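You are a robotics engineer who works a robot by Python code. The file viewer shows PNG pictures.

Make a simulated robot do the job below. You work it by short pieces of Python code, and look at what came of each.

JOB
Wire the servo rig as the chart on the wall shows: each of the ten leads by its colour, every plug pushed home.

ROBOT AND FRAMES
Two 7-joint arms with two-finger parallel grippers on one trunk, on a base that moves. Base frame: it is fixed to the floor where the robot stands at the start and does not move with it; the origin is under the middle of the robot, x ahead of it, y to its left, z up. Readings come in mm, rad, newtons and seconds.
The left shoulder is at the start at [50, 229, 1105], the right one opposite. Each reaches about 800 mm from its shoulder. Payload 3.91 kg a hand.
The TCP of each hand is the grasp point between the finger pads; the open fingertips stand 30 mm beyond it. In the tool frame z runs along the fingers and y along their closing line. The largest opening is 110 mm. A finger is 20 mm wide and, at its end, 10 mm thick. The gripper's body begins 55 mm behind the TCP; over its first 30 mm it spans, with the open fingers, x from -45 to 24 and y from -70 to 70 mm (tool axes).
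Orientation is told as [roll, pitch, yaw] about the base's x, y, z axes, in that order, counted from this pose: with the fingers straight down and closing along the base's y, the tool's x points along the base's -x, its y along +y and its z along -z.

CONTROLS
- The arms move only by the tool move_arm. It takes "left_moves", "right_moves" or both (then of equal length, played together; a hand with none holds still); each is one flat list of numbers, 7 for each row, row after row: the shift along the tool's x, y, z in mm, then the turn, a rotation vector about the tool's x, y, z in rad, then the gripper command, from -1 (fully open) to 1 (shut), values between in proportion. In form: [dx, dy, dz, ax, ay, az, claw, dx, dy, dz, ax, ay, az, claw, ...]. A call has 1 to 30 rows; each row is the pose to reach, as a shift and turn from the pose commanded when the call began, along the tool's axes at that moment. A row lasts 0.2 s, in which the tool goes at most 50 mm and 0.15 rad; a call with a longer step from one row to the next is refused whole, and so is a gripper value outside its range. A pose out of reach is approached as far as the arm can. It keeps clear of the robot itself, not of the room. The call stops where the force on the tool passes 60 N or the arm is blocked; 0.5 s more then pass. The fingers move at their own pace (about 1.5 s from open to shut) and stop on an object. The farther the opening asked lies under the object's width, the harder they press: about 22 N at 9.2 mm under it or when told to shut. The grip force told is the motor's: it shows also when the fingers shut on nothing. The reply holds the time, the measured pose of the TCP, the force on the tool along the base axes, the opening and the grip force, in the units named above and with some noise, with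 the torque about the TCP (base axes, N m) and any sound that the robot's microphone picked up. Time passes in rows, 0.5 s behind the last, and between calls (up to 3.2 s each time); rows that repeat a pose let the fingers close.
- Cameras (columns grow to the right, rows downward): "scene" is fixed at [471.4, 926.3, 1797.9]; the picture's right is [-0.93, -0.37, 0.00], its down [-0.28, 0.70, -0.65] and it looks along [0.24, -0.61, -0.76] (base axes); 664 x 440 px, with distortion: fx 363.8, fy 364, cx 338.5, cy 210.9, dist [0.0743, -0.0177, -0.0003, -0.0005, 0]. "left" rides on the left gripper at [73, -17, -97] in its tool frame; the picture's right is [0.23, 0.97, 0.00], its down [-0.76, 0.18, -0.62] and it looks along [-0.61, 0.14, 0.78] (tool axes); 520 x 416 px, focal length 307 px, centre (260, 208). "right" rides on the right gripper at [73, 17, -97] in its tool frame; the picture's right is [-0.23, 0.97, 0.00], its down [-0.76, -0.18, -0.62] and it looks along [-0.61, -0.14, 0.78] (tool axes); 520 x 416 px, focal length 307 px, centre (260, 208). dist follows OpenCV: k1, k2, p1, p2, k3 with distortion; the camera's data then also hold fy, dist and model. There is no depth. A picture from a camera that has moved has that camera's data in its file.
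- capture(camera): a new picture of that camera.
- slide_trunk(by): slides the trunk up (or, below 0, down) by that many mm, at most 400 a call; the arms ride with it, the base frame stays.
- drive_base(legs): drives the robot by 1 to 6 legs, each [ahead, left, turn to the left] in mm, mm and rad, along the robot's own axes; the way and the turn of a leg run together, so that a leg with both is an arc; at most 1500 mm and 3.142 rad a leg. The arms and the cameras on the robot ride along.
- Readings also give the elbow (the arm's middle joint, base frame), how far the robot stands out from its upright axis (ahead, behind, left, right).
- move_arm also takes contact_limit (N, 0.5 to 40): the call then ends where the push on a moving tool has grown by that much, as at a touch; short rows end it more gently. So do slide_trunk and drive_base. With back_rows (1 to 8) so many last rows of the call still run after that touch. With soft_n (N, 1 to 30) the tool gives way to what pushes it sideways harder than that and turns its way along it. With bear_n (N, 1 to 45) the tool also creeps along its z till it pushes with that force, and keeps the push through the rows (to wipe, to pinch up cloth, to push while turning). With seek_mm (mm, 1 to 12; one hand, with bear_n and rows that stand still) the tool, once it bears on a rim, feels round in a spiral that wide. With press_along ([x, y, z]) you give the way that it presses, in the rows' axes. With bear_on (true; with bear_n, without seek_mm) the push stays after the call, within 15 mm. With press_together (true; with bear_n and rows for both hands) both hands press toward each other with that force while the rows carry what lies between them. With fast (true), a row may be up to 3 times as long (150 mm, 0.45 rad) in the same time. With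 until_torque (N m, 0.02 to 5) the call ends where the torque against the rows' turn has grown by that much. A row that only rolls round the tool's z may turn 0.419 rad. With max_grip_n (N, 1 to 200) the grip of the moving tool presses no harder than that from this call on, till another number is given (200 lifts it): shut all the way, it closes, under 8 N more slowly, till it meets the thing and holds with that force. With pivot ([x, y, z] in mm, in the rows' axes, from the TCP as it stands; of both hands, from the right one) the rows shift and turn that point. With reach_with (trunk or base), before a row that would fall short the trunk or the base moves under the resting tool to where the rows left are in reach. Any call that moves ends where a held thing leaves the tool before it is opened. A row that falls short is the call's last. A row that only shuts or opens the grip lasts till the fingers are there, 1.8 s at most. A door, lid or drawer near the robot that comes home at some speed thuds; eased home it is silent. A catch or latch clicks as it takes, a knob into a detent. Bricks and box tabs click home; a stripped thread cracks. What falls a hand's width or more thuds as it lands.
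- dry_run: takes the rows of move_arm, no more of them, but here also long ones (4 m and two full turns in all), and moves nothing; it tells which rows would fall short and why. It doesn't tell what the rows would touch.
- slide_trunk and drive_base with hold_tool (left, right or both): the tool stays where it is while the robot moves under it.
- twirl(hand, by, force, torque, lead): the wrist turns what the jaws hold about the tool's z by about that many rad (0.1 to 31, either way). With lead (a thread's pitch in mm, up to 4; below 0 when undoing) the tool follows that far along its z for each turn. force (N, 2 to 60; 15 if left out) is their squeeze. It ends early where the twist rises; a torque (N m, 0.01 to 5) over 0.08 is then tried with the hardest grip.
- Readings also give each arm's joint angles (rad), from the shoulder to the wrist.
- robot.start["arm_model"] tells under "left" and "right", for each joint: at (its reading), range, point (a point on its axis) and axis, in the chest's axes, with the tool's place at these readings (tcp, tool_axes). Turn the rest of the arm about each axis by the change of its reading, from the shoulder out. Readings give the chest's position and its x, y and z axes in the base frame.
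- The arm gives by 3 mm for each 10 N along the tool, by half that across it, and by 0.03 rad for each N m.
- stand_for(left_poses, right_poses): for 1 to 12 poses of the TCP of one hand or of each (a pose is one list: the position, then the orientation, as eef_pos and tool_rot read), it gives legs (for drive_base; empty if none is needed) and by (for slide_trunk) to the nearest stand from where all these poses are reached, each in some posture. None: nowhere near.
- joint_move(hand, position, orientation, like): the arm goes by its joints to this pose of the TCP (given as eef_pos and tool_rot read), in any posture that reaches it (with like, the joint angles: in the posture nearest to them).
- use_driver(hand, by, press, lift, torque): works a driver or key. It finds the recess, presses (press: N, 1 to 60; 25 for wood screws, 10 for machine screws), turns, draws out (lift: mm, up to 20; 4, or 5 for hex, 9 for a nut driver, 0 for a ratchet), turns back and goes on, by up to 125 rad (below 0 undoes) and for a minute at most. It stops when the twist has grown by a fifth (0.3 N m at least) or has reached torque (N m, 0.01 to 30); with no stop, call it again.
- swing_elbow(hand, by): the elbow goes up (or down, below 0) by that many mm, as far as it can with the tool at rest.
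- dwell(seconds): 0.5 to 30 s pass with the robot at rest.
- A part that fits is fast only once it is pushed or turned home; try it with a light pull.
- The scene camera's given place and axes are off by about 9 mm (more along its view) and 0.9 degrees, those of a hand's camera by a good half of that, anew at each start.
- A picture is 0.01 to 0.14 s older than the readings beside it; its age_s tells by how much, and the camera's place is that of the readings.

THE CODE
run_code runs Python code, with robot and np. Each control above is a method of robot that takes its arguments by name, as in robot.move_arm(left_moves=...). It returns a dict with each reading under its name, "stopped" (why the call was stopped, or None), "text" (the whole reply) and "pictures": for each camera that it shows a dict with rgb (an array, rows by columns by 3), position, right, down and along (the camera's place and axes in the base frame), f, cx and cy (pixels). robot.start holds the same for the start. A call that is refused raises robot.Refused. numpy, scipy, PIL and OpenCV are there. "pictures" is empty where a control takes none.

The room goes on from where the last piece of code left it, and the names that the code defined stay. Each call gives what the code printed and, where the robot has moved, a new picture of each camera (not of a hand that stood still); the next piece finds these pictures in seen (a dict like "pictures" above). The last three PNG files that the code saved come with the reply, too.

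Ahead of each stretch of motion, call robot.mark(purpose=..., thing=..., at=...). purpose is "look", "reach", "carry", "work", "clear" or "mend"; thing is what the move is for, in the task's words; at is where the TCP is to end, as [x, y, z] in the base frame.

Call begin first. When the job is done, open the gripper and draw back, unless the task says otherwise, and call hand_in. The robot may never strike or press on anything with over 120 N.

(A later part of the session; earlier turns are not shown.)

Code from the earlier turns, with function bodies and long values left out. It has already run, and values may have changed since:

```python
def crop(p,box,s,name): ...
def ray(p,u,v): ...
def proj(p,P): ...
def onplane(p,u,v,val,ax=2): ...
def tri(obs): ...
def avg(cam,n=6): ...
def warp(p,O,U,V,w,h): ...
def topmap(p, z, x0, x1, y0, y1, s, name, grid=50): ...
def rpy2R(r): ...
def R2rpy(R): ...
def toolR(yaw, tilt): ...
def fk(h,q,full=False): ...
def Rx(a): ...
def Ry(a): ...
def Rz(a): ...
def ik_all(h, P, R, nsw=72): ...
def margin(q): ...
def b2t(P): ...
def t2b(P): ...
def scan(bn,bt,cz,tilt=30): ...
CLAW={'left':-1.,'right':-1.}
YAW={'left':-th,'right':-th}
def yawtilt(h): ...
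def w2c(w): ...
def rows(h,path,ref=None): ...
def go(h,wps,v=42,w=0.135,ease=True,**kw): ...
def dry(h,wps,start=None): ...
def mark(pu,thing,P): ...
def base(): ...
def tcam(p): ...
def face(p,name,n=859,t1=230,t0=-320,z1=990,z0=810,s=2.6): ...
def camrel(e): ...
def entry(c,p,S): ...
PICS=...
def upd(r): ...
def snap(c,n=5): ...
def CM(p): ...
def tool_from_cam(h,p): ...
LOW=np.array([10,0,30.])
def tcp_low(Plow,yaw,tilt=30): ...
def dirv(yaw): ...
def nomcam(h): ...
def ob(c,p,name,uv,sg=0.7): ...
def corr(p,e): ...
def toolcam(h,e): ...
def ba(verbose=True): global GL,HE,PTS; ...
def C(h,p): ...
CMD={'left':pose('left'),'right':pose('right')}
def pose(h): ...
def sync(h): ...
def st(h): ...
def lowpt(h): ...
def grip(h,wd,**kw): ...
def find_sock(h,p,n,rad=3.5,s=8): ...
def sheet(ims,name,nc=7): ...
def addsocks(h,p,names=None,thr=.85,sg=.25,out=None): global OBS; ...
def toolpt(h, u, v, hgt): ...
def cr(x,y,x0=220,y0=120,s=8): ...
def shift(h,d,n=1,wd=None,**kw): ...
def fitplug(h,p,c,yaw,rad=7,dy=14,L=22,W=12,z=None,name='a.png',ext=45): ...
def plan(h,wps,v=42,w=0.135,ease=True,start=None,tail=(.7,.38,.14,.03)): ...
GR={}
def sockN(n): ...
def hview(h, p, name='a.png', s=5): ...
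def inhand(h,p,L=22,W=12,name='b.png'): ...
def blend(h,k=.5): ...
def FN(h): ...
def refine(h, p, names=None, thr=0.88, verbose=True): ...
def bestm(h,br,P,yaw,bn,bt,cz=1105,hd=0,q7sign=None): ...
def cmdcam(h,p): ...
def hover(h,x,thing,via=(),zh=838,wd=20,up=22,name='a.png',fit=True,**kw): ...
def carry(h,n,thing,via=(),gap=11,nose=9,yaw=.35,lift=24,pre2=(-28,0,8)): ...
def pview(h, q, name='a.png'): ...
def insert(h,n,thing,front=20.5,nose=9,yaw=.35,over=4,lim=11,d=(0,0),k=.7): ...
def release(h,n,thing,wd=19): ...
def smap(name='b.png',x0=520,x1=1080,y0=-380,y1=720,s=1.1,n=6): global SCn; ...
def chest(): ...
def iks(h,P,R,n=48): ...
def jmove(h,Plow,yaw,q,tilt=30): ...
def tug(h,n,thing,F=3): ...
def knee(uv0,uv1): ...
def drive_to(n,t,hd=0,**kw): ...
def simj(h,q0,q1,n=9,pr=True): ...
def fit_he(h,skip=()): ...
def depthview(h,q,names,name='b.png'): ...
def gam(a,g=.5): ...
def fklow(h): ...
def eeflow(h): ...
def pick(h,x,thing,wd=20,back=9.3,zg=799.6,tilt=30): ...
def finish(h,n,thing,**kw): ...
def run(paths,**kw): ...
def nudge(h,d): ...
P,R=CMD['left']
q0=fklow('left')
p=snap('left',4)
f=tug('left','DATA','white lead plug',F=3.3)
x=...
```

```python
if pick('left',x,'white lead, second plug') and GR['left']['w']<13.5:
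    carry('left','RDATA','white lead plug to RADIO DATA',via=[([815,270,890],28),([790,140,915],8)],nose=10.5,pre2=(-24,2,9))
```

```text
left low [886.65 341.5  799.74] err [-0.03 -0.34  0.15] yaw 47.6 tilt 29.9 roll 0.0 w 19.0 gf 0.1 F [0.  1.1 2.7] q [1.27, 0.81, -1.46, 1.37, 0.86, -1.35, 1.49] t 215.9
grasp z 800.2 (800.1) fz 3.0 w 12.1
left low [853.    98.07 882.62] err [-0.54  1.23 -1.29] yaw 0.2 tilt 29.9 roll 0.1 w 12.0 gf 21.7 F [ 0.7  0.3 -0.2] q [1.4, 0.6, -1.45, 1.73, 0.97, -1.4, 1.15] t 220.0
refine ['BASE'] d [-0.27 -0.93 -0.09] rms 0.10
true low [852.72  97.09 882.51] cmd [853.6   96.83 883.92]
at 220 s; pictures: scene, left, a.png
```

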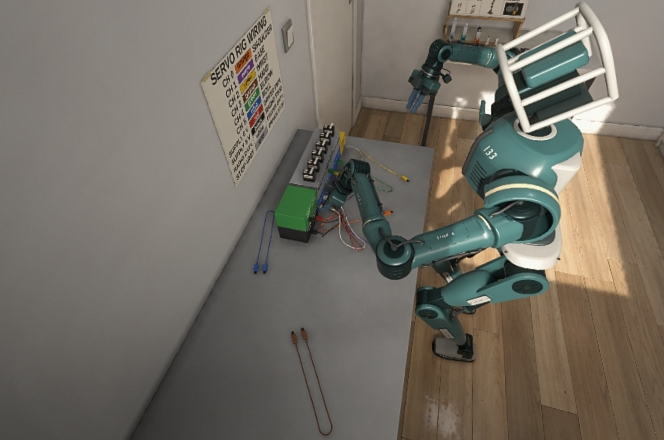

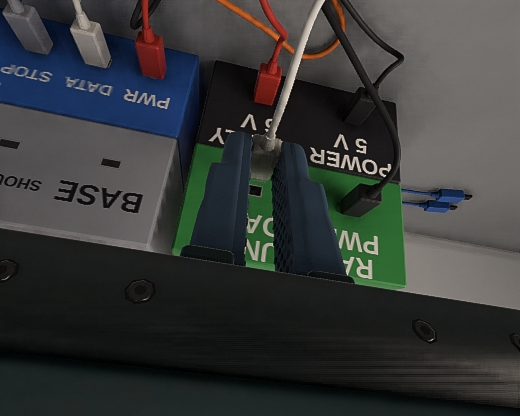

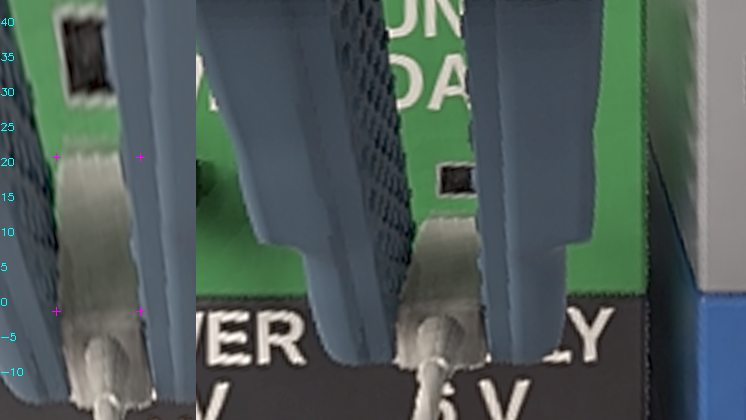

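```python
ok=finish('left','RDATA','white lead plug',front=21,nose=10.5,over=6.3,lim=14)
Rp=snap('right',8); topmap(C('right',Rp),806,580,900,-330,260,2.2,'b.png',grid=50)
```

```text
>> ['heard: snap']
left low [873.93  97.39 884.16] err [-4.31  0.36  0.34] yaw 0.2 tilt 29.2 roll 0.2 w 12.0 gf 21.8 F [-10.    1.3   0.2] q [1.41, 0.56, -1.44, 1.61, 0.99, -1.38, 1.08] t 222.6
refine ['BASE'] d [-0.09 -0.54  0.17] rms 0.06
home expected [872.4   96.9  883.92] true-home [ 1.45 -0.08  0.42]
pull 2.1 N moved [-1.1 -0.1  0.6]
left low [875.76  97.26 886.45] err [1.44 0.37 2.54] yaw 0.2 tilt 29.9 roll 0.0 w 19.1 gf 0.1 F [ 1.1  0.6 -0.8] q [1.41, 0.56, -1.43, 1.63, 0.98, -1.37, 1.09] t 224.1
refine ['BASE'] d [-0.98 -0.75 -1.75] rms 0.10
at 224 s; pictures: scene, left, a.png, b.png
```

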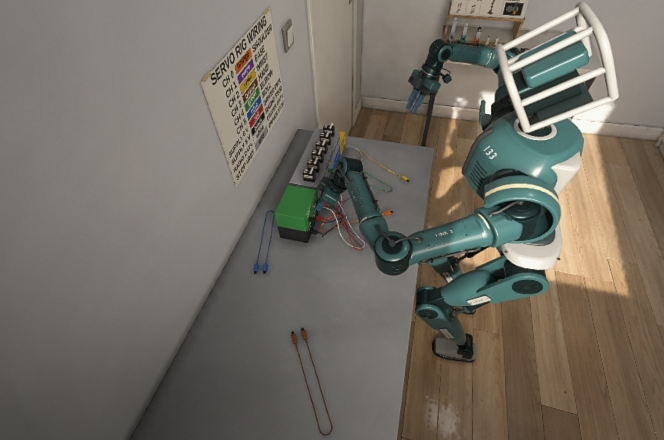

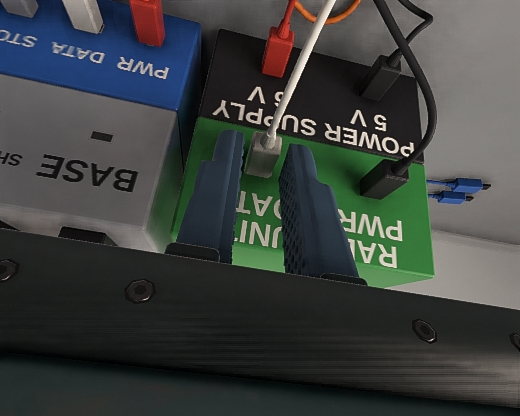

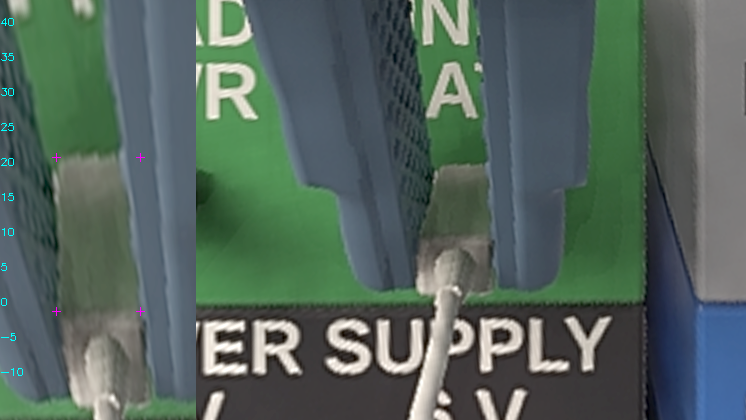

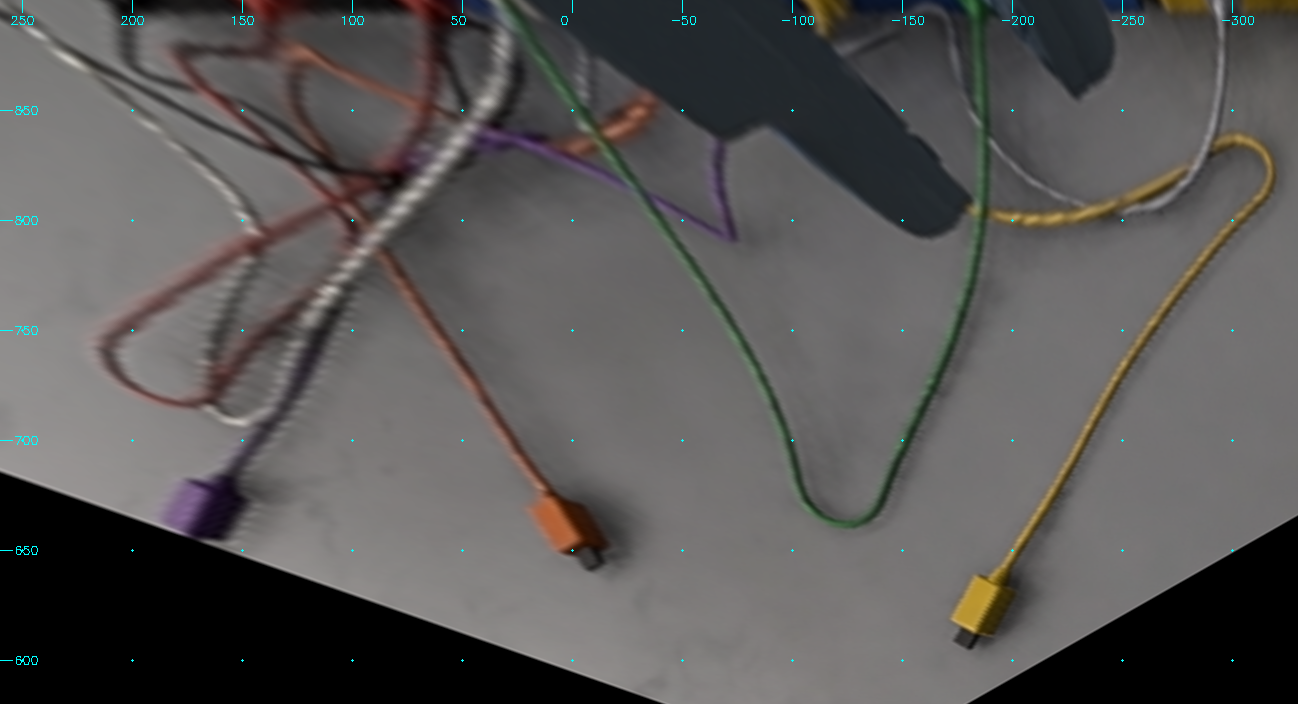

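```python
x=hover('left',[663,1,-145],'orange lead, second plug',via=[([770,60,925],-50)],name='b.png',ext=35,rad=9,dy=20)
```

```text
left low [672.96   7.05 837.8 ] err [ 2.13  0.64 -0.2 ] yaw -144.7 tilt 30.0 roll 0.1 w 19.1 gf 0.0 F [0.8 0.1 0.3] q [1.27, 0.5, -1.41, 1.66, 1.83, -1.51, -1.4] t 228.8
plug [ 659.9     0.3  -148.75] score 2.96
at 229 s; pictures: scene, left, b.png
```

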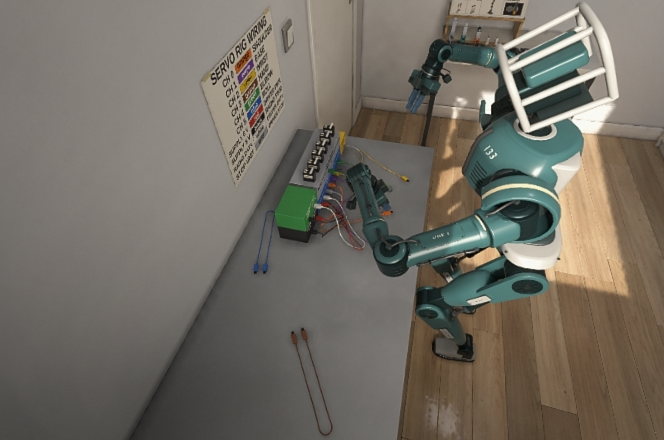

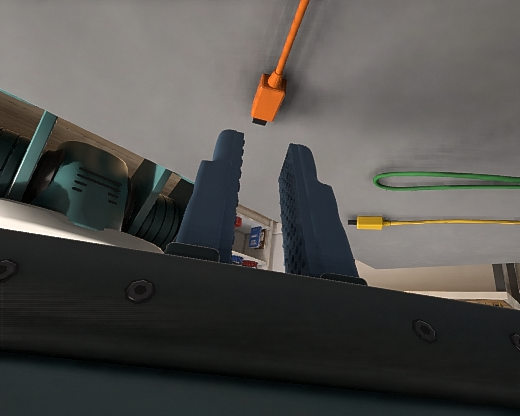

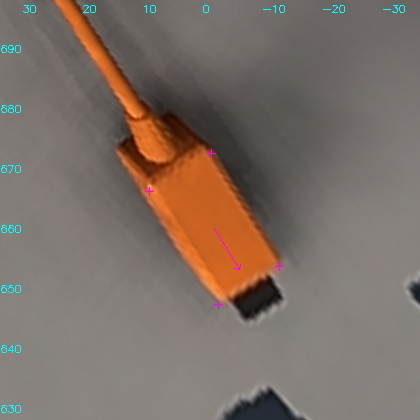

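```python
if pick('left',x,'orange lead, second plug') and GR['left']['w']<13:
    carry('left','SHOULDER','orange lead plug to SHOULDER',via=[([715,-12,868],-100),([785,-24,893],-35)],nose=9,pre2=(-25,0,5))
```

```text
left low [668.58   4.69 799.98] err [ 0.76 -0.29  0.36] yaw -148.8 tilt 30.2 roll 0.2 w 19.1 gf 0.1 F [-1.1 -0.7  0.9] q [1.21, 0.46, -1.45, 1.6, 1.78, -1.5, -1.51] t 230.1
grasp z 800.2 (800.3) fz 2.1 w 12.2
left low [856.09 -27.08 885.32] err [0.27 1.31 1.39] yaw 0.1 tilt 30.0 roll 0.2 w 12.2 gf 21.8 F [ 0.4 -0.2  0.1] q [1.4, 0.23, -1.44, 1.5, 0.9, -1.48, 1.25] t 235.6
refine ['BASE', 'WRIST'] d [-1.72 -1.75 -0.51] rms 0.39
true low [854.36 -28.87 884.79] cmd [855.82 -28.48 883.93]
at 236 s; pictures: scene, left, a.png
```

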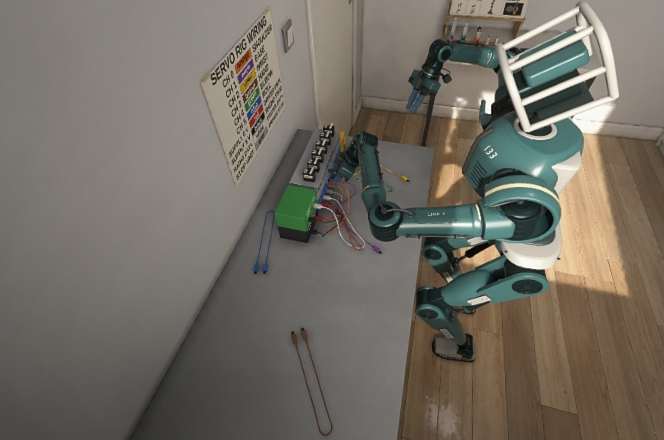

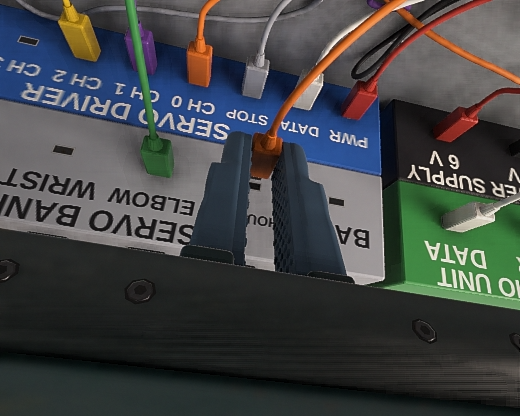

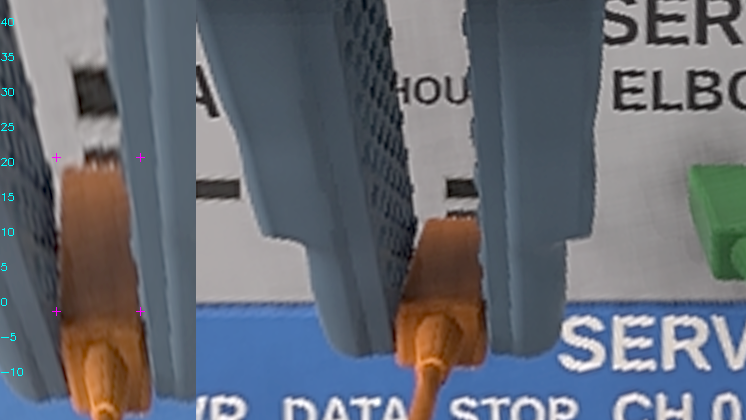

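```python
ok=finish('left','SHOULDER','orange lead plug',front=19.2,over=4.6)
if ok:
    smap(name=None,x0=520,x1=920,y0=-300,y1=450,s=1.5) if False else None
    x=hover('left',[668,166,-207],'purple lead, second plug',via=[([770,20,930],-50),([700,130,900],-150)],name='b.png',ext=50,rad=9,dy=20)
```

```text
>> ['heard: snap']
left low [877.53 -27.24 884.07] err [-1.75  1.22  0.19] yaw 0.6 tilt 29.6 roll -0.2 w 12.1 gf 22.6 F [-9.4  1.4  0. ] q [1.41, 0.2, -1.44, 1.38, 0.92, -1.44, 1.2] t 238.0
refine ['BASE', 'WRIST'] d [-1.68 -1.01  0.13] rms 0.41
home expected [874.92 -28.4  883.93] true-home [0.93 0.15 0.26]
pull 6.1 N moved [-1.7  0.3  0.5]
left low [877.   -27.56 884.64] err [1.38 0.76 0.68] yaw 0.6 tilt 30.3 roll 0.1 w 19.1 gf 0.0 F [-0.  -0.3 -0.2] q [1.4, 0.2, -1.45, 1.4, 0.9, -1.44, 1.21] t 239.5
refine ['BASE', 'WRIST'] d [-2.16 -0.89 -0.96] rms 0.38
left low [678.89 161.31 837.36] err [ 2.48 -0.17 -0.63] yaw -206.9 tilt 29.9 roll 0.4 w 19.1 gf 0.1 F [ 0.5 -0.2  0.3] q [1.51, 0.61, -1.73, 1.65, 1.79, -1.82, -2.56] t 246.6
plug [ 665.8  164.5 -211. ] score 3.16
at 247 s; pictures: scene, left, a.png, b.png
```

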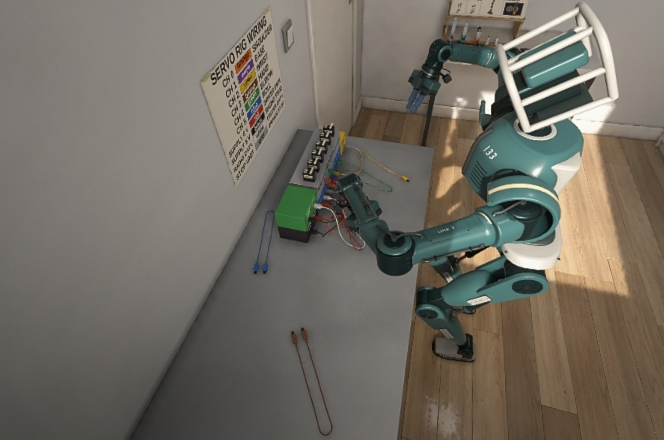

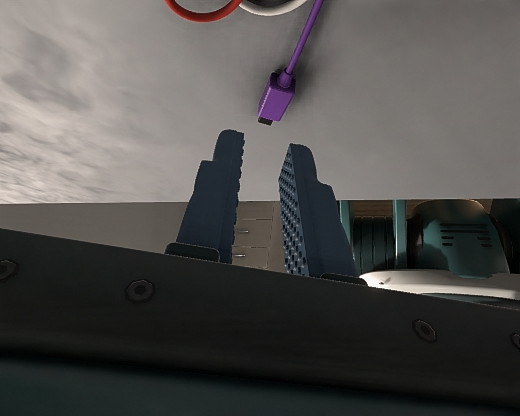

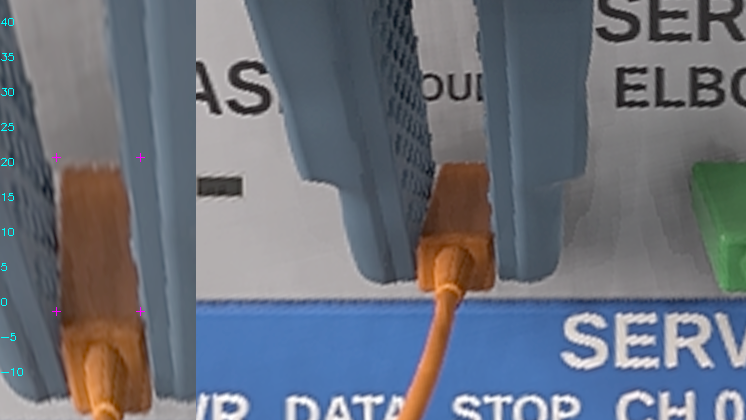

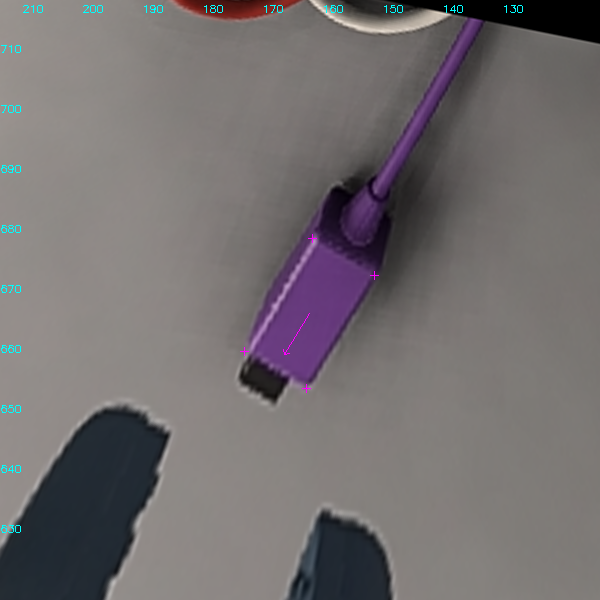

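```python
def tug(h,n,thing,F=3):
    f0=FN(h)[0]; P,R=CMD[h]; d=(max(0,-f0)+F)/2.75; q0=fklow(h)
    mark('work',thing+': light pull',P)
    r=run({h:[(P-dirv(.35)*d*u,R,1.) for u in (.5,.85,1,1)]}); f=FN(h)[0]
    print('pull %.1f N'%f, 'moved',(fklow(h)-q0).round(1)); return f
if pick('left',x,'purple lead, second plug') and GR['left']['w']<13:
    carry('left','BASE','purple lead plug to BASE',via=[([672,90,832],-180),([725,25,878],-105),([788,20,896],-35)],nose=9,pre2=(-25,0,6),lift=16)
```

```text
left low [674.81 159.52 801.67] err [ 1.16 -0.01  2.07] yaw -210.8 tilt 30.0 roll 0.3 w 19.2 gf 0.1 F [0.7 0.1 3.7] q [1.45, 0.59, -1.76, 1.63, 1.71, -1.78, -2.62] t 248.0
grasp z 800.2 (800.8) fz 3.2 w 12.0
left low [855.45  21.53 884.22] err [-0.28 -0.14  0.23] yaw 0.2 tilt 30.4 roll 0.0 w 12.1 gf 22.3 F [0.2 0.3 0. ] q [1.64, 0.38, -1.77, 1.61, 1.1, -1.25, 1.36] t 255.6
no sockets
true low [855.45  21.53 884.22] cmd [855.53  21.67 883.95]
at 256 s; pictures: scene, left, a.png
```

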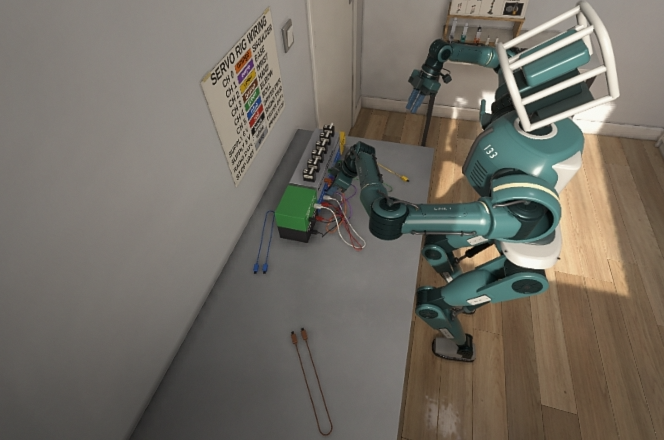

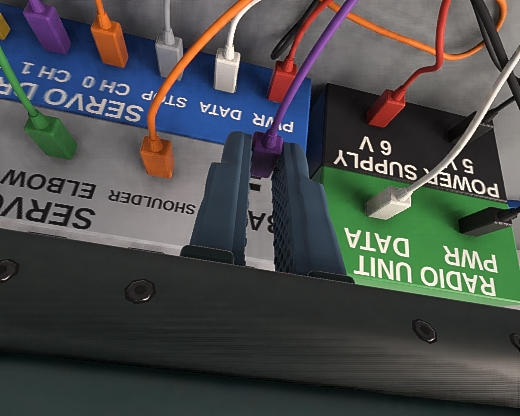

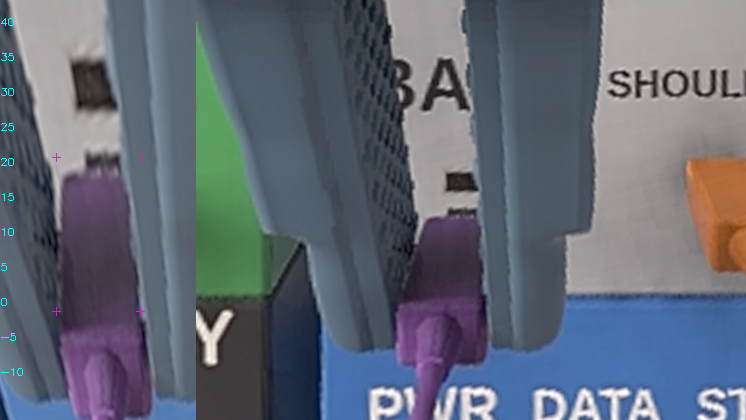

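```python
nudge('left',[-.5,0,-.7])
ok=finish('left','BASE','purple lead plug',front=18.4,over=4.6)
for nm,k in (('brown1',[828.4,508.3,-55]),('brown2',[804.7,491.3,-55]),('blue1',[1022.8,325.6,103]),('blue2',[993.8,318,103])):
    p=[e['p'] for e in PICS if e['cam']=='left' and abs(e['t']-214)<.3][0]; print(nm,end=' '); fitplug('left',p,k[:2],k[2],name=None,rad=5)
print('wall',[onplane(C('left',p),u,v,802.2) for u,v in ((3,147),(170,226))])
```

```text
>> ['heard: snap']
left low [877.65  21.48 885.26] err [-2.05 -0.27  1.38] yaw 0.6 tilt 29.4 roll -0.1 w 12.0 gf 22.2 F [-8.4 -0.1  1.4] q [1.63, 0.34, -1.75, 1.49, 1.14, -1.23, 1.27] t 258.0
no sockets
home expected [875.43  21.75 883.95] true-home [ 2.22 -0.27  1.31]
pull -0.2 N moved [ 0.1  2.2 -0.7]
pull again 2.5
left low [876.65  22.29 883.77] err [ 0.64  0.51 -0.19] yaw 0.6 tilt 30.1 roll -0.0 w 18.9 gf 0.0 F [ 0.2 -0.2  0.3] q [1.63, 0.35, -1.75, 1.51, 1.13, -1.23, 1.29] t 260.4
no sockets
brown1 plug [830.   508.2  -56.27] score 3.30
brown2 plug [806.2  492.   -51.43] score 3.37
blue1 plug [1022.9   325.5   105.27] score 2.74
blue2 plug [995.3  318.9  105.27] score 3.06
wall [array([1130.58,  324.73,  802.2 ]), array([1130.13,  517.42,  802.2 ])]
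at 260 s; pictures: scene, left, a.png
```

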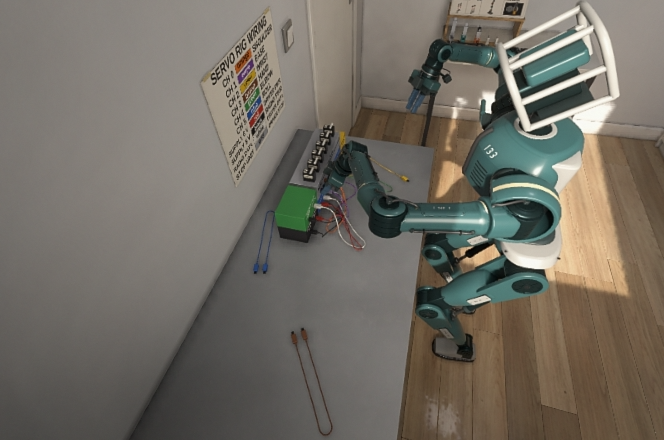

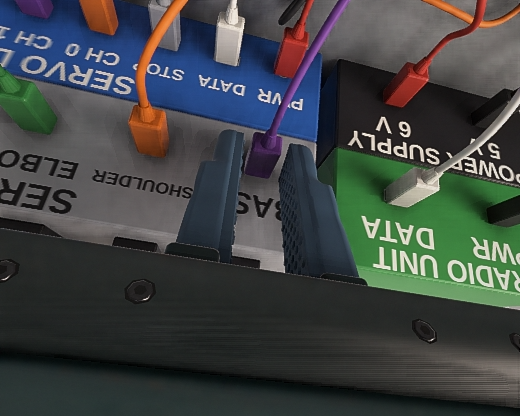

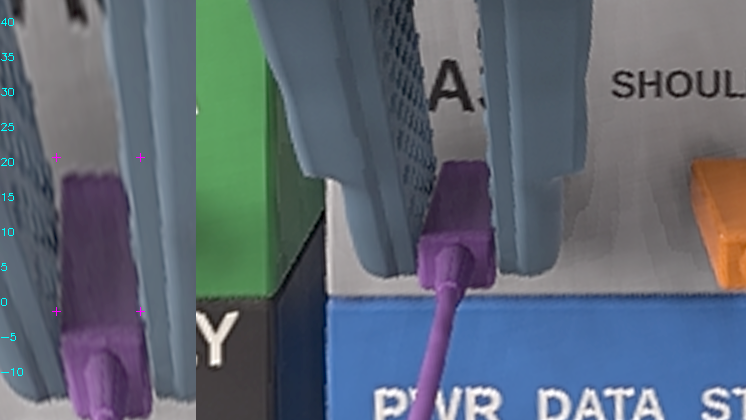

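```python
def drive_path(pts,**kw):
    c,A=chest(); cur=np.array([c[0],c[1]]); a=np.arctan2(A[1,0],A[0,0]); a0=a; legs=[]
    for n,t,hd in pts:
        da=np.radians(hd)-a; l=Rz(-(a+da/2))@np.r_[np.array([n,t])-cur,0]; k=(da/2)/np.sin(da/2) if abs(da)>1e-3 else 1
        legs.append([float(l[0]*k),float(l[1]*k),float(da)]); cur=np.array([n,t],float); a+=da
    r=upd(robot.drive_base(legs=legs,**kw)); c,A=chest(); a1=np.arctan2(A[1,0],A[0,0])
    for h in YAW:
        YAW[h]+=0 if kw.get('hold_tool') in (h,'both') else a1-a0; sync(h)
    print('chest',c,'hd %.1f'%np.degrees(a1),r['stopped']); return r
print(bestm('left',-1,[994,323,800],-70,238,110,1110,-30),bestm('left',-1,[620,500,880],-40,238,110,1110,-30),bestm('left',-1,[620,280,870],-20,238,110,1110,-30),bestm('left',-1,[600,50,801],0,238,110,1110,-30))
l0=CMD['left'][0]+CMD['left'][1]@LOW
wp=[(tcp_low(l0+[-8,0,26],0),0,30),(tcp_low([790,150,950],-8),-8,30),(tcp_low([745,480,930],-38),-38,30,20)]
mark('clear','purple lead plug',wp[-1][0]); r=go('left',wp)
if not r['stopped']:
    mark('reach','blue lead plug',tcp_low([890,325,930],-68)); r=drive_path([(257,-6,0),(238,110,-30)]); st('left')
```

```text
0.62(-1.2)  0.21(-0.7)     --       0.19( 2.4) 
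left low [746.21 480.81 929.24] err [ 1.11  0.84 -0.78] yaw -38.0 tilt 30.2 roll 0.1 w 18.9 gf 0.1 F [0.5 0.2 0.1] q [1.64, 1.54, -1.6, 1.48, 1.93, -1.22, -0.78] t 264.1
chest [ 237.6   107.29 1111.  ] hd -30.0 None
left low [893.43 320.61 928.43] err [0. 0. 0.] yaw -68.1 tilt 30.0 roll 0.1 w 18.9 gf 0.0 F [ 0.8  0.2 -0.1] q [1.64, 1.54, -1.6, 1.49, 1.93, -1.22, -0.77] t 266.5
at 267 s; pictures: scene, right, left
```

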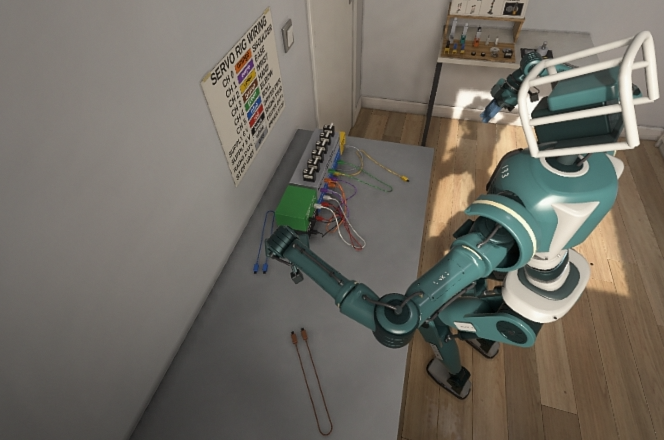

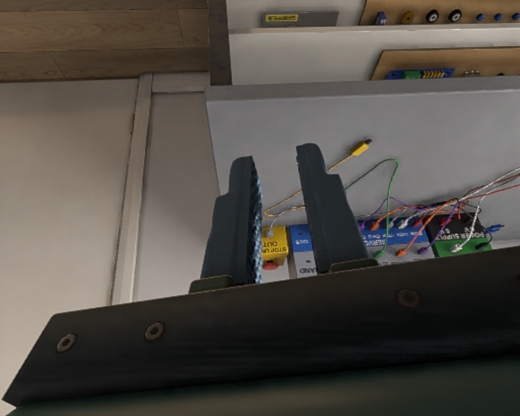

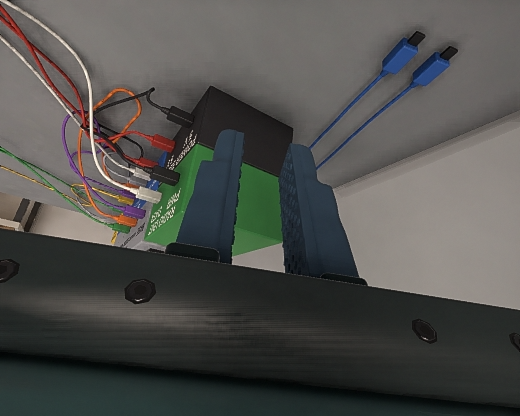

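```python
p=hover('left',[995.3+1.5,318.9-4.2,-72],'blue lead plug',via=[([965,325,885],-70)],up=0,fit=False,zh=840)
x=fitplug('left',p,[995.3,318.9],105,name='b.png',ext=45)
```

```text
left low [990.57 323.92 841.38] err [-3.21  0.38  1.35] yaw -72.1 tilt 30.3 roll -0.2 w 18.9 gf 0.2 F [-0.4 -0.2 -0.5] q [1.4, 1.11, -1.58, 0.71, 2.16, -1.22, -1.27] t 268.2
plug [996.1  322.5  105.23] score 2.36
at 268 s; pictures: scene, left, b.png
```

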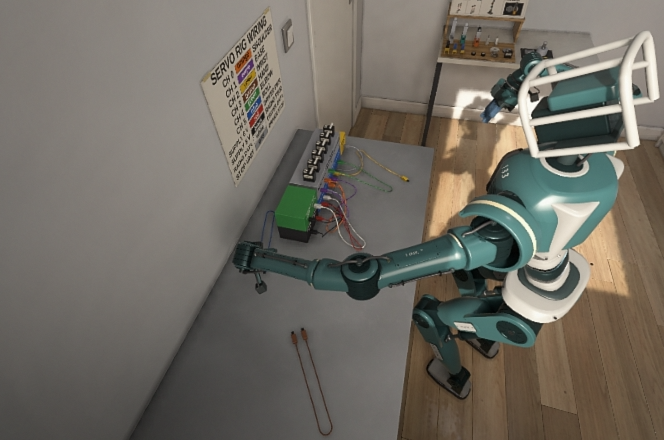

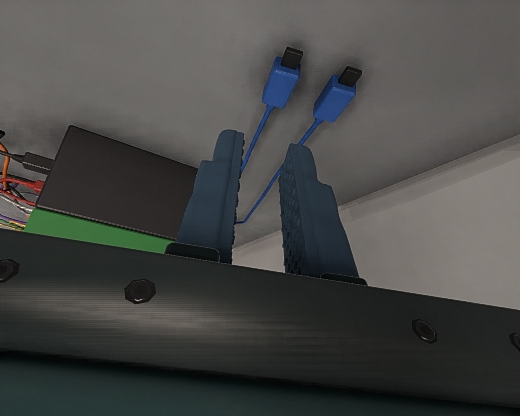

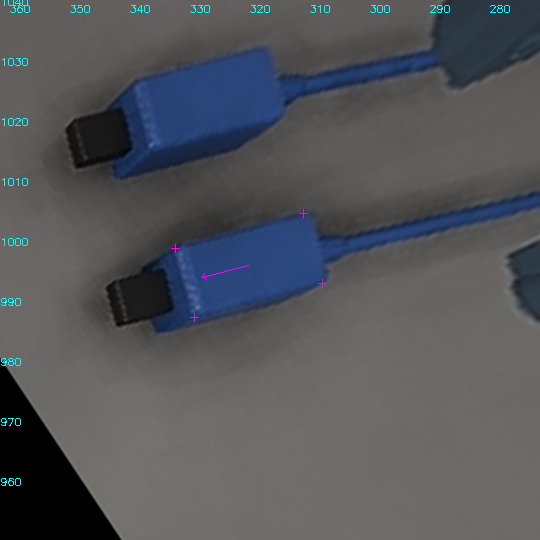

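```python
print(bestm('left',-1,[580,450,880],-25,283,-110),bestm('left',-1,[630,300,870],15,283,-110),bestm('left',-1,[650,170,850],40,283,-110),bestm('left',-1,[620,40,801],45,283,-110))
if pick('left',[996.1,321.5,-74],'blue lead plug',back=5,zg=800.0):
    l0=CMD['left'][0]+CMD['left'][1]@LOW
    wp=[(tcp_low(l0+[-2,3,22],-73),-73,30),(tcp_low([900,400,870],-65),-65,30),(tcp_low([775,445,885],-50),-50,30)]
    mark('carry','blue lead, drawn forward',tcp_low([620,40,801],45)); r=go('left',wp)
    r=drive_path([(250,-60,-4),(281,-110,0)]); st('left')
    smap(x0=520,x1=1130,y0=-100,y1=750,s=1.2)
```

```text
0.50(-0.8)  0.10( 0.4)  0.07( 1.9)  0.21( 2.7) 
left low [993.57 325.85 800.68] err [-1.05 -0.45  0.69] yaw -73.9 tilt 30.0 roll -0.2 w 18.9 gf 0.0 F [ 0.2  0.6 -0.5] q [1.3, 1.03, -1.54, 0.56, 2.2, -1.22, -1.4] t 269.5
grasp z 800.7 (801.0) fz -0.5 w 12.1
left low [774.16 445.64 884.33] err [-0.79  0.6  -0.66] yaw -50.0 tilt 29.9 roll -0.0 w 12.0 gf 21.9 F [-0.4 -0.7 -0.7] q [1.46, 2.09, -1.62, 1.86, 1.92, -1.0, -0.7] t 272.8
chest [ 278.74 -111.63 1111.9 ] hd 0.0 None
left low [574.41 448.57 884.75] err [0. 0. 0.] yaw -19.9 tilt 29.9 roll -0.0 w 12.0 gf 21.7 F [-0.3 -0.1  0.1] q [1.46, 2.09, -1.62, 1.86, 1.92, -1.0, -0.7] t 276.1
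at 276 s; pictures: scene, right, left, b.png
```

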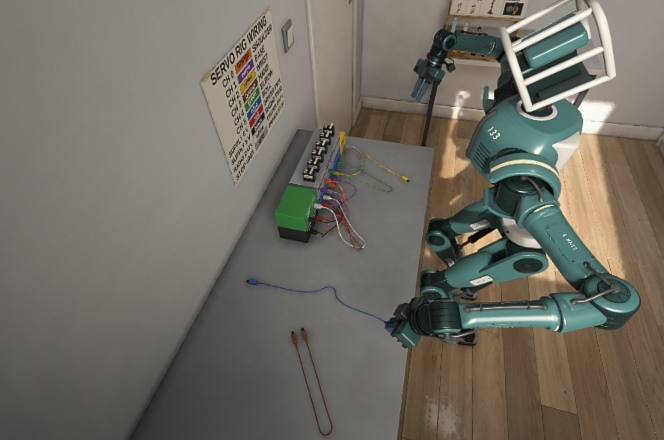

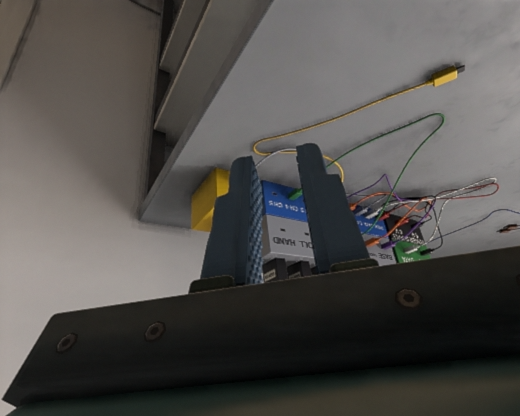

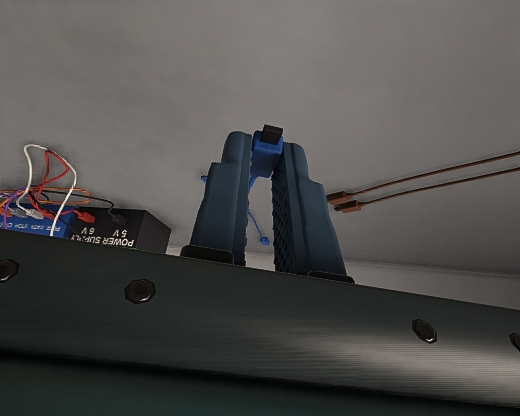

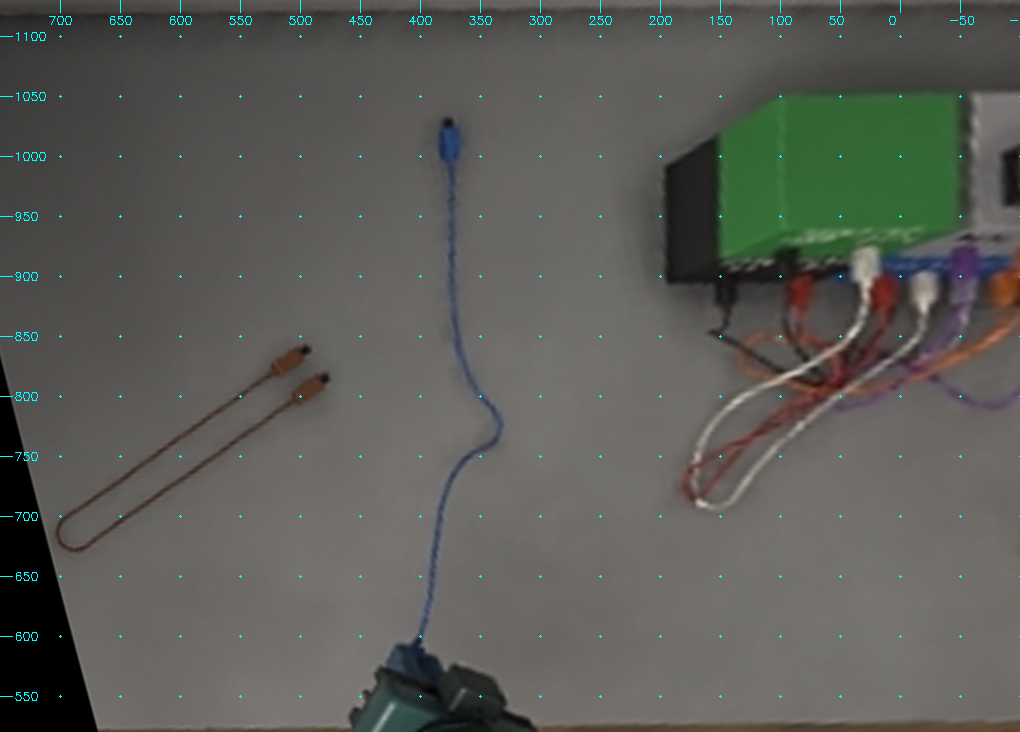

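```python
for P in ([625,10,801],[640,0,801],[650,-20,801]):
    print(P,[ (y,bestm('left',-1,P,y,279,-112,1112)) for y in (-40,-20,0,20,40)])
for P in ([650,300,860],[680,170,850],[660,80,830]):
    print(P,[ (y,bestm('left',-1,P,y,279,-112,1112)) for y in (-40,-20,0,20,40)])
wp=[(tcp_low([660,300,870],-20),-20,30),(tcp_low([680,150,850],-15),-15,30),(tcp_low([645,15,822],-5),-5,30),(tcp_low([640,5,801.2],-5),-5,30)]
dry('left',wp)
```

```text
[625, 10, 801] [(-40, '0.08(-0.5) '), (-20, '0.06(-0.1) '), (0, '0.08( 0.2) '), (20, '0.16( 2.1) '), (40, '0.27( 2.6) ')]
[640, 0, 801] [(-40, '0.14(-0.3) '), (-20, '0.11(-0.1) '), (0, '0.14( 0.2) '), (20, '0.22( 2.1) '), (40, '0.33( 2.6) ')]
[650, -20, 801] [(-40, '0.19(-0.1) '), (-20, '0.17(-0.1) '), (0, '0.20( 1.5) '), (20, '0.29( 2.2) '), (40, '0.35( 2.7) ')]
[650, 300, 860] [(-40, '0.47(-0.5) '), (-20, '0.34(-0.2) '), (0, '0.23( 0.2) '), (20, '0.18( 0.5) '), (40, '0.18( 1.1) ')]
[680, 170, 850] [(-40, '0.29(-0.3) '), (-20, '0.19( 0.1) '), (0, '0.13( 0.4) '), (20, '0.14( 1.1) '), (40, '0.20( 1.8) ')]
[660, 80, 830] [(-40, '0.15(-0.2) '), (-20, '0.09( 0.1) '), (0, '0.08( 0.6) '), (20, '0.12( 1.7) '), (40, '0.22( 2.3) ')]
every row is in reach
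at 276 s; pictures: scene
```

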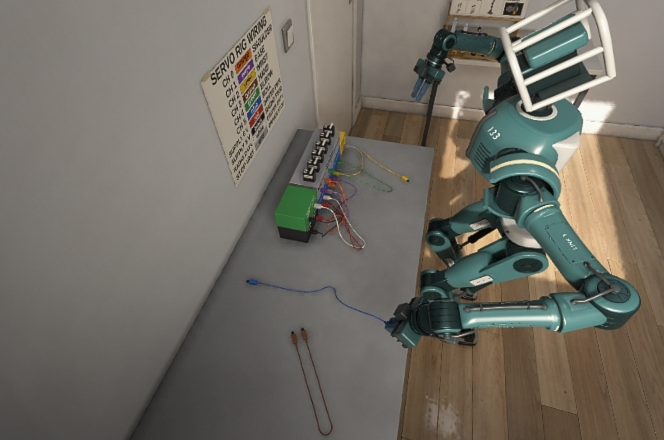

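```python
wp=[(tcp_low([660,300,872],-20),-20,30),(tcp_low([675,140,855],-12),-12,30),(tcp_low([643,10,820],-3),-3,30),(tcp_low([640,5,800.9],-2),-2,30)]
mark('carry','blue lead plug, laid down for the plugging grip',wp[-1][0])
p_,_=plan('left',wp,tail=(.7,.45,.25,.12,.04)); r=run({'left':p_}); st('left')
if not r['stopped']:
    mark('clear','blue lead plug',tcp_low([700,110,890],5)); grip('left',24)
    Lb=snap('left',4); crop(Lb,(180,60,360,220),3,'a.png')
    smap(x0=520,x1=1130,y0=-100,y1=550,s=1.2)
```

```text
left low [640.38   5.48 802.44] err [0.49 0.5  1.56] yaw -2.2 tilt 29.8 roll 0.0 w 12.0 gf 21.8 F [ 0.5 -0.6  0.3] q [1.17, 0.73, -1.66, 2.4, 0.59, -1.59, 1.65] t 279.6
at 281 s; pictures: scene, left, a.png, b.png
```

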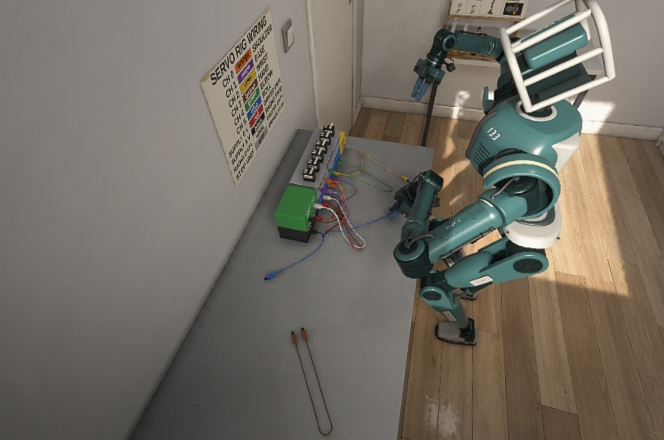

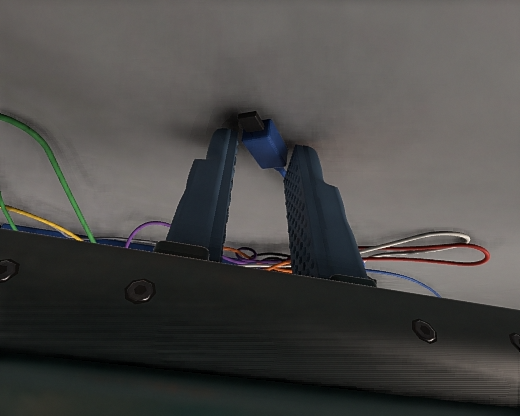

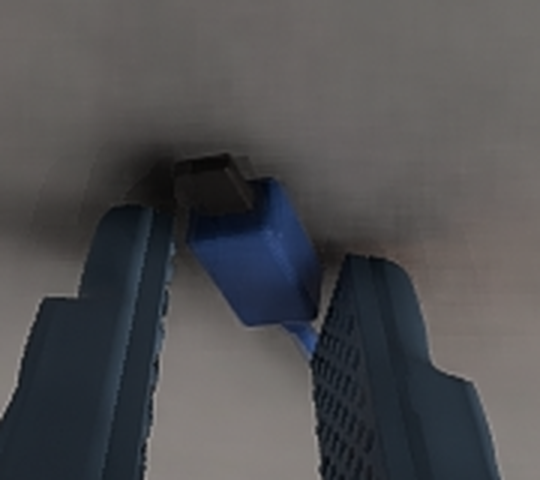

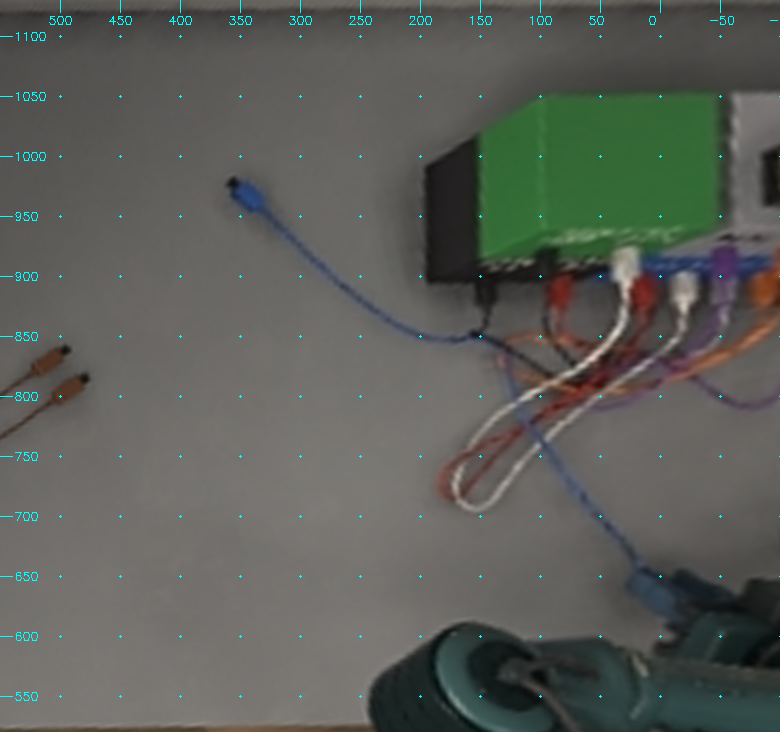

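```python
l0=CMD['left'][0]+CMD['left'][1]@LOW; blend('left',.4)
x=hover('left',[968,343,50],'blue lead, other plug',via=[(l0+[2,0,24],0),([730,130,905],15),([890,300,900],42)],up=0,name='b.png',ext=35,rad=9,dy=20)
```

```text
left low [961.04 334.17 838.08] err [-0.84 -1.38  0.11] yaw 50.0 tilt 29.8 roll -0.2 w 21.0 gf 0.0 F [-0.2 -0.1 -0.1] q [1.37, 0.58, -1.39, 0.7, 0.95, -1.21, 1.08] t 284.2
plug [969.2  342.1   47.75] score 2.84
at 284 s; pictures: scene, left, b.png
```

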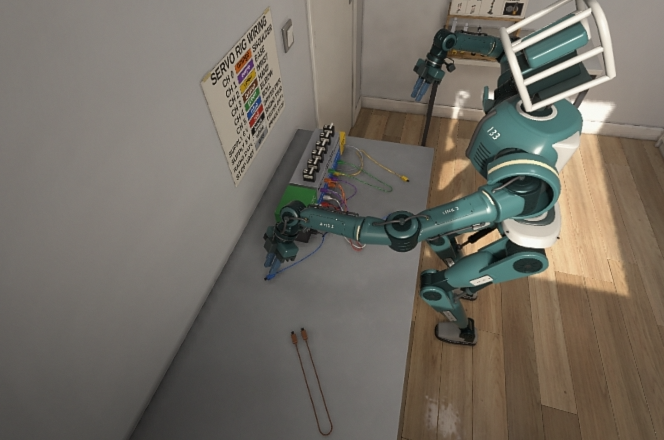

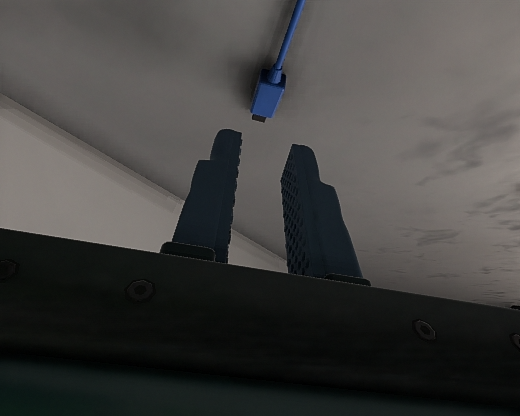

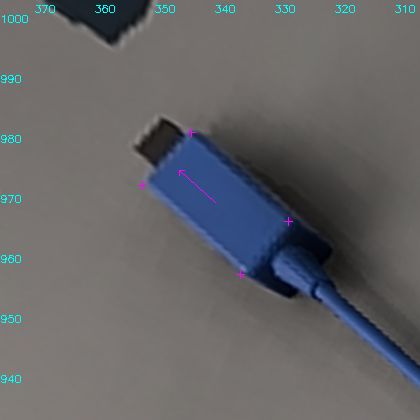

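```python
if pick('left',x,'blue lead, other plug') and GR['left']['w']<13:
    l0=CMD['left'][0]+CMD['left'][1]@LOW
    wp=[(tcp_low(l0+[-2,2,22],48),48,30),(tcp_low([800,400,860],52),52,30),(tcp_low([600,440,915],55),55,30)]
    dry('left',wp)
    mark('carry','blue lead plug to CH 5, drawn clear of the other leads',tcp_low([856,-235,819],0)); r=go('left',wp)
    smap(x0=520,x1=950,y0=-150,y1=550,s=1.4)
```

```text
left low [960.81 336.06 799.72] err [-2.14  0.89  0.12] yaw 47.9 tilt 30.0 roll -0.1 w 21.1 gf 0.4 F [ 0.2 -0.1  0.6] q [1.31, 0.55, -1.38, 0.64, 0.95, -1.12, 1.04] t 285.6
grasp z 800.3 (800.5) fz 0.1 w 12.1
every row is in reach
left low [600.42 439.93 914.87] err [ 0.32 -0.24 -0.17] yaw 55.2 tilt 30.4 roll -0.0 w 12.0 gf 21.7 F [ 0.5  0.  -0.4] q [1.3, 1.92, -1.38, 2.18, 1.1, -1.31, 1.32] t 289.2
at 289 s; pictures: scene, left, b.png
```

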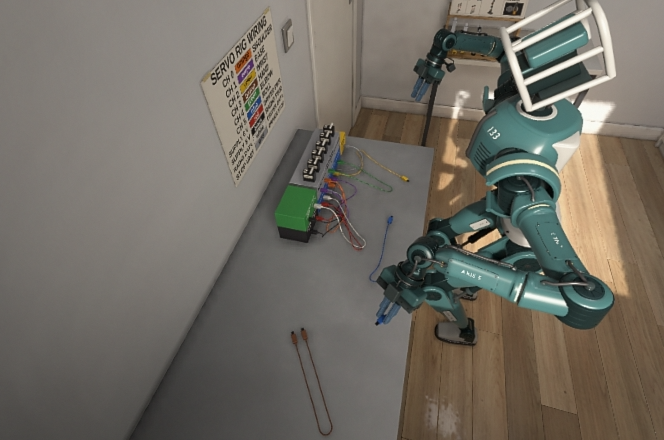

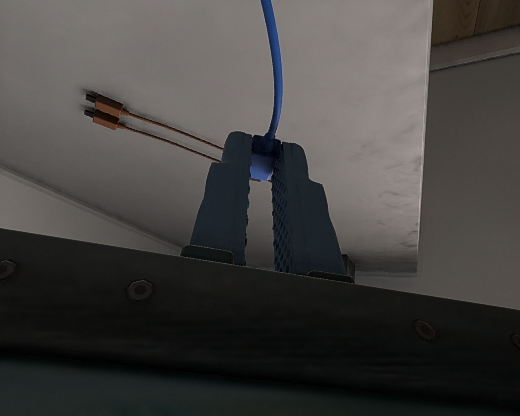

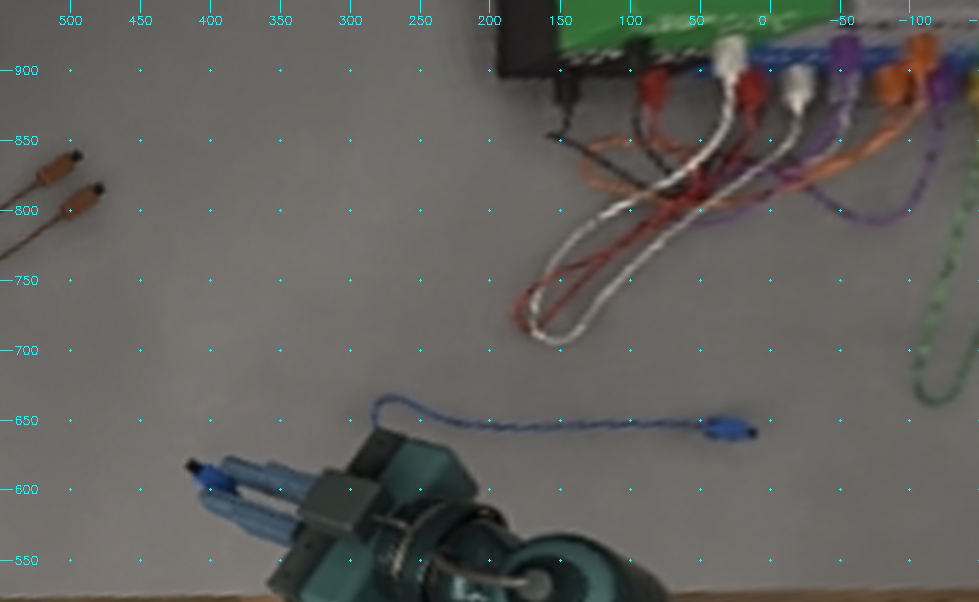

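```python
via=[([645,290,1000],42),([665,110,1030],28),([720,-110,985],12),([785,-228,885],4)]
dry('left',[(tcp_low(P,y),y,30) for P,y in via]+[(tcp_low([878,-235,819],.3),.3,30)])
```

```text
every row is in reach
at 289 s; pictures: scene
```

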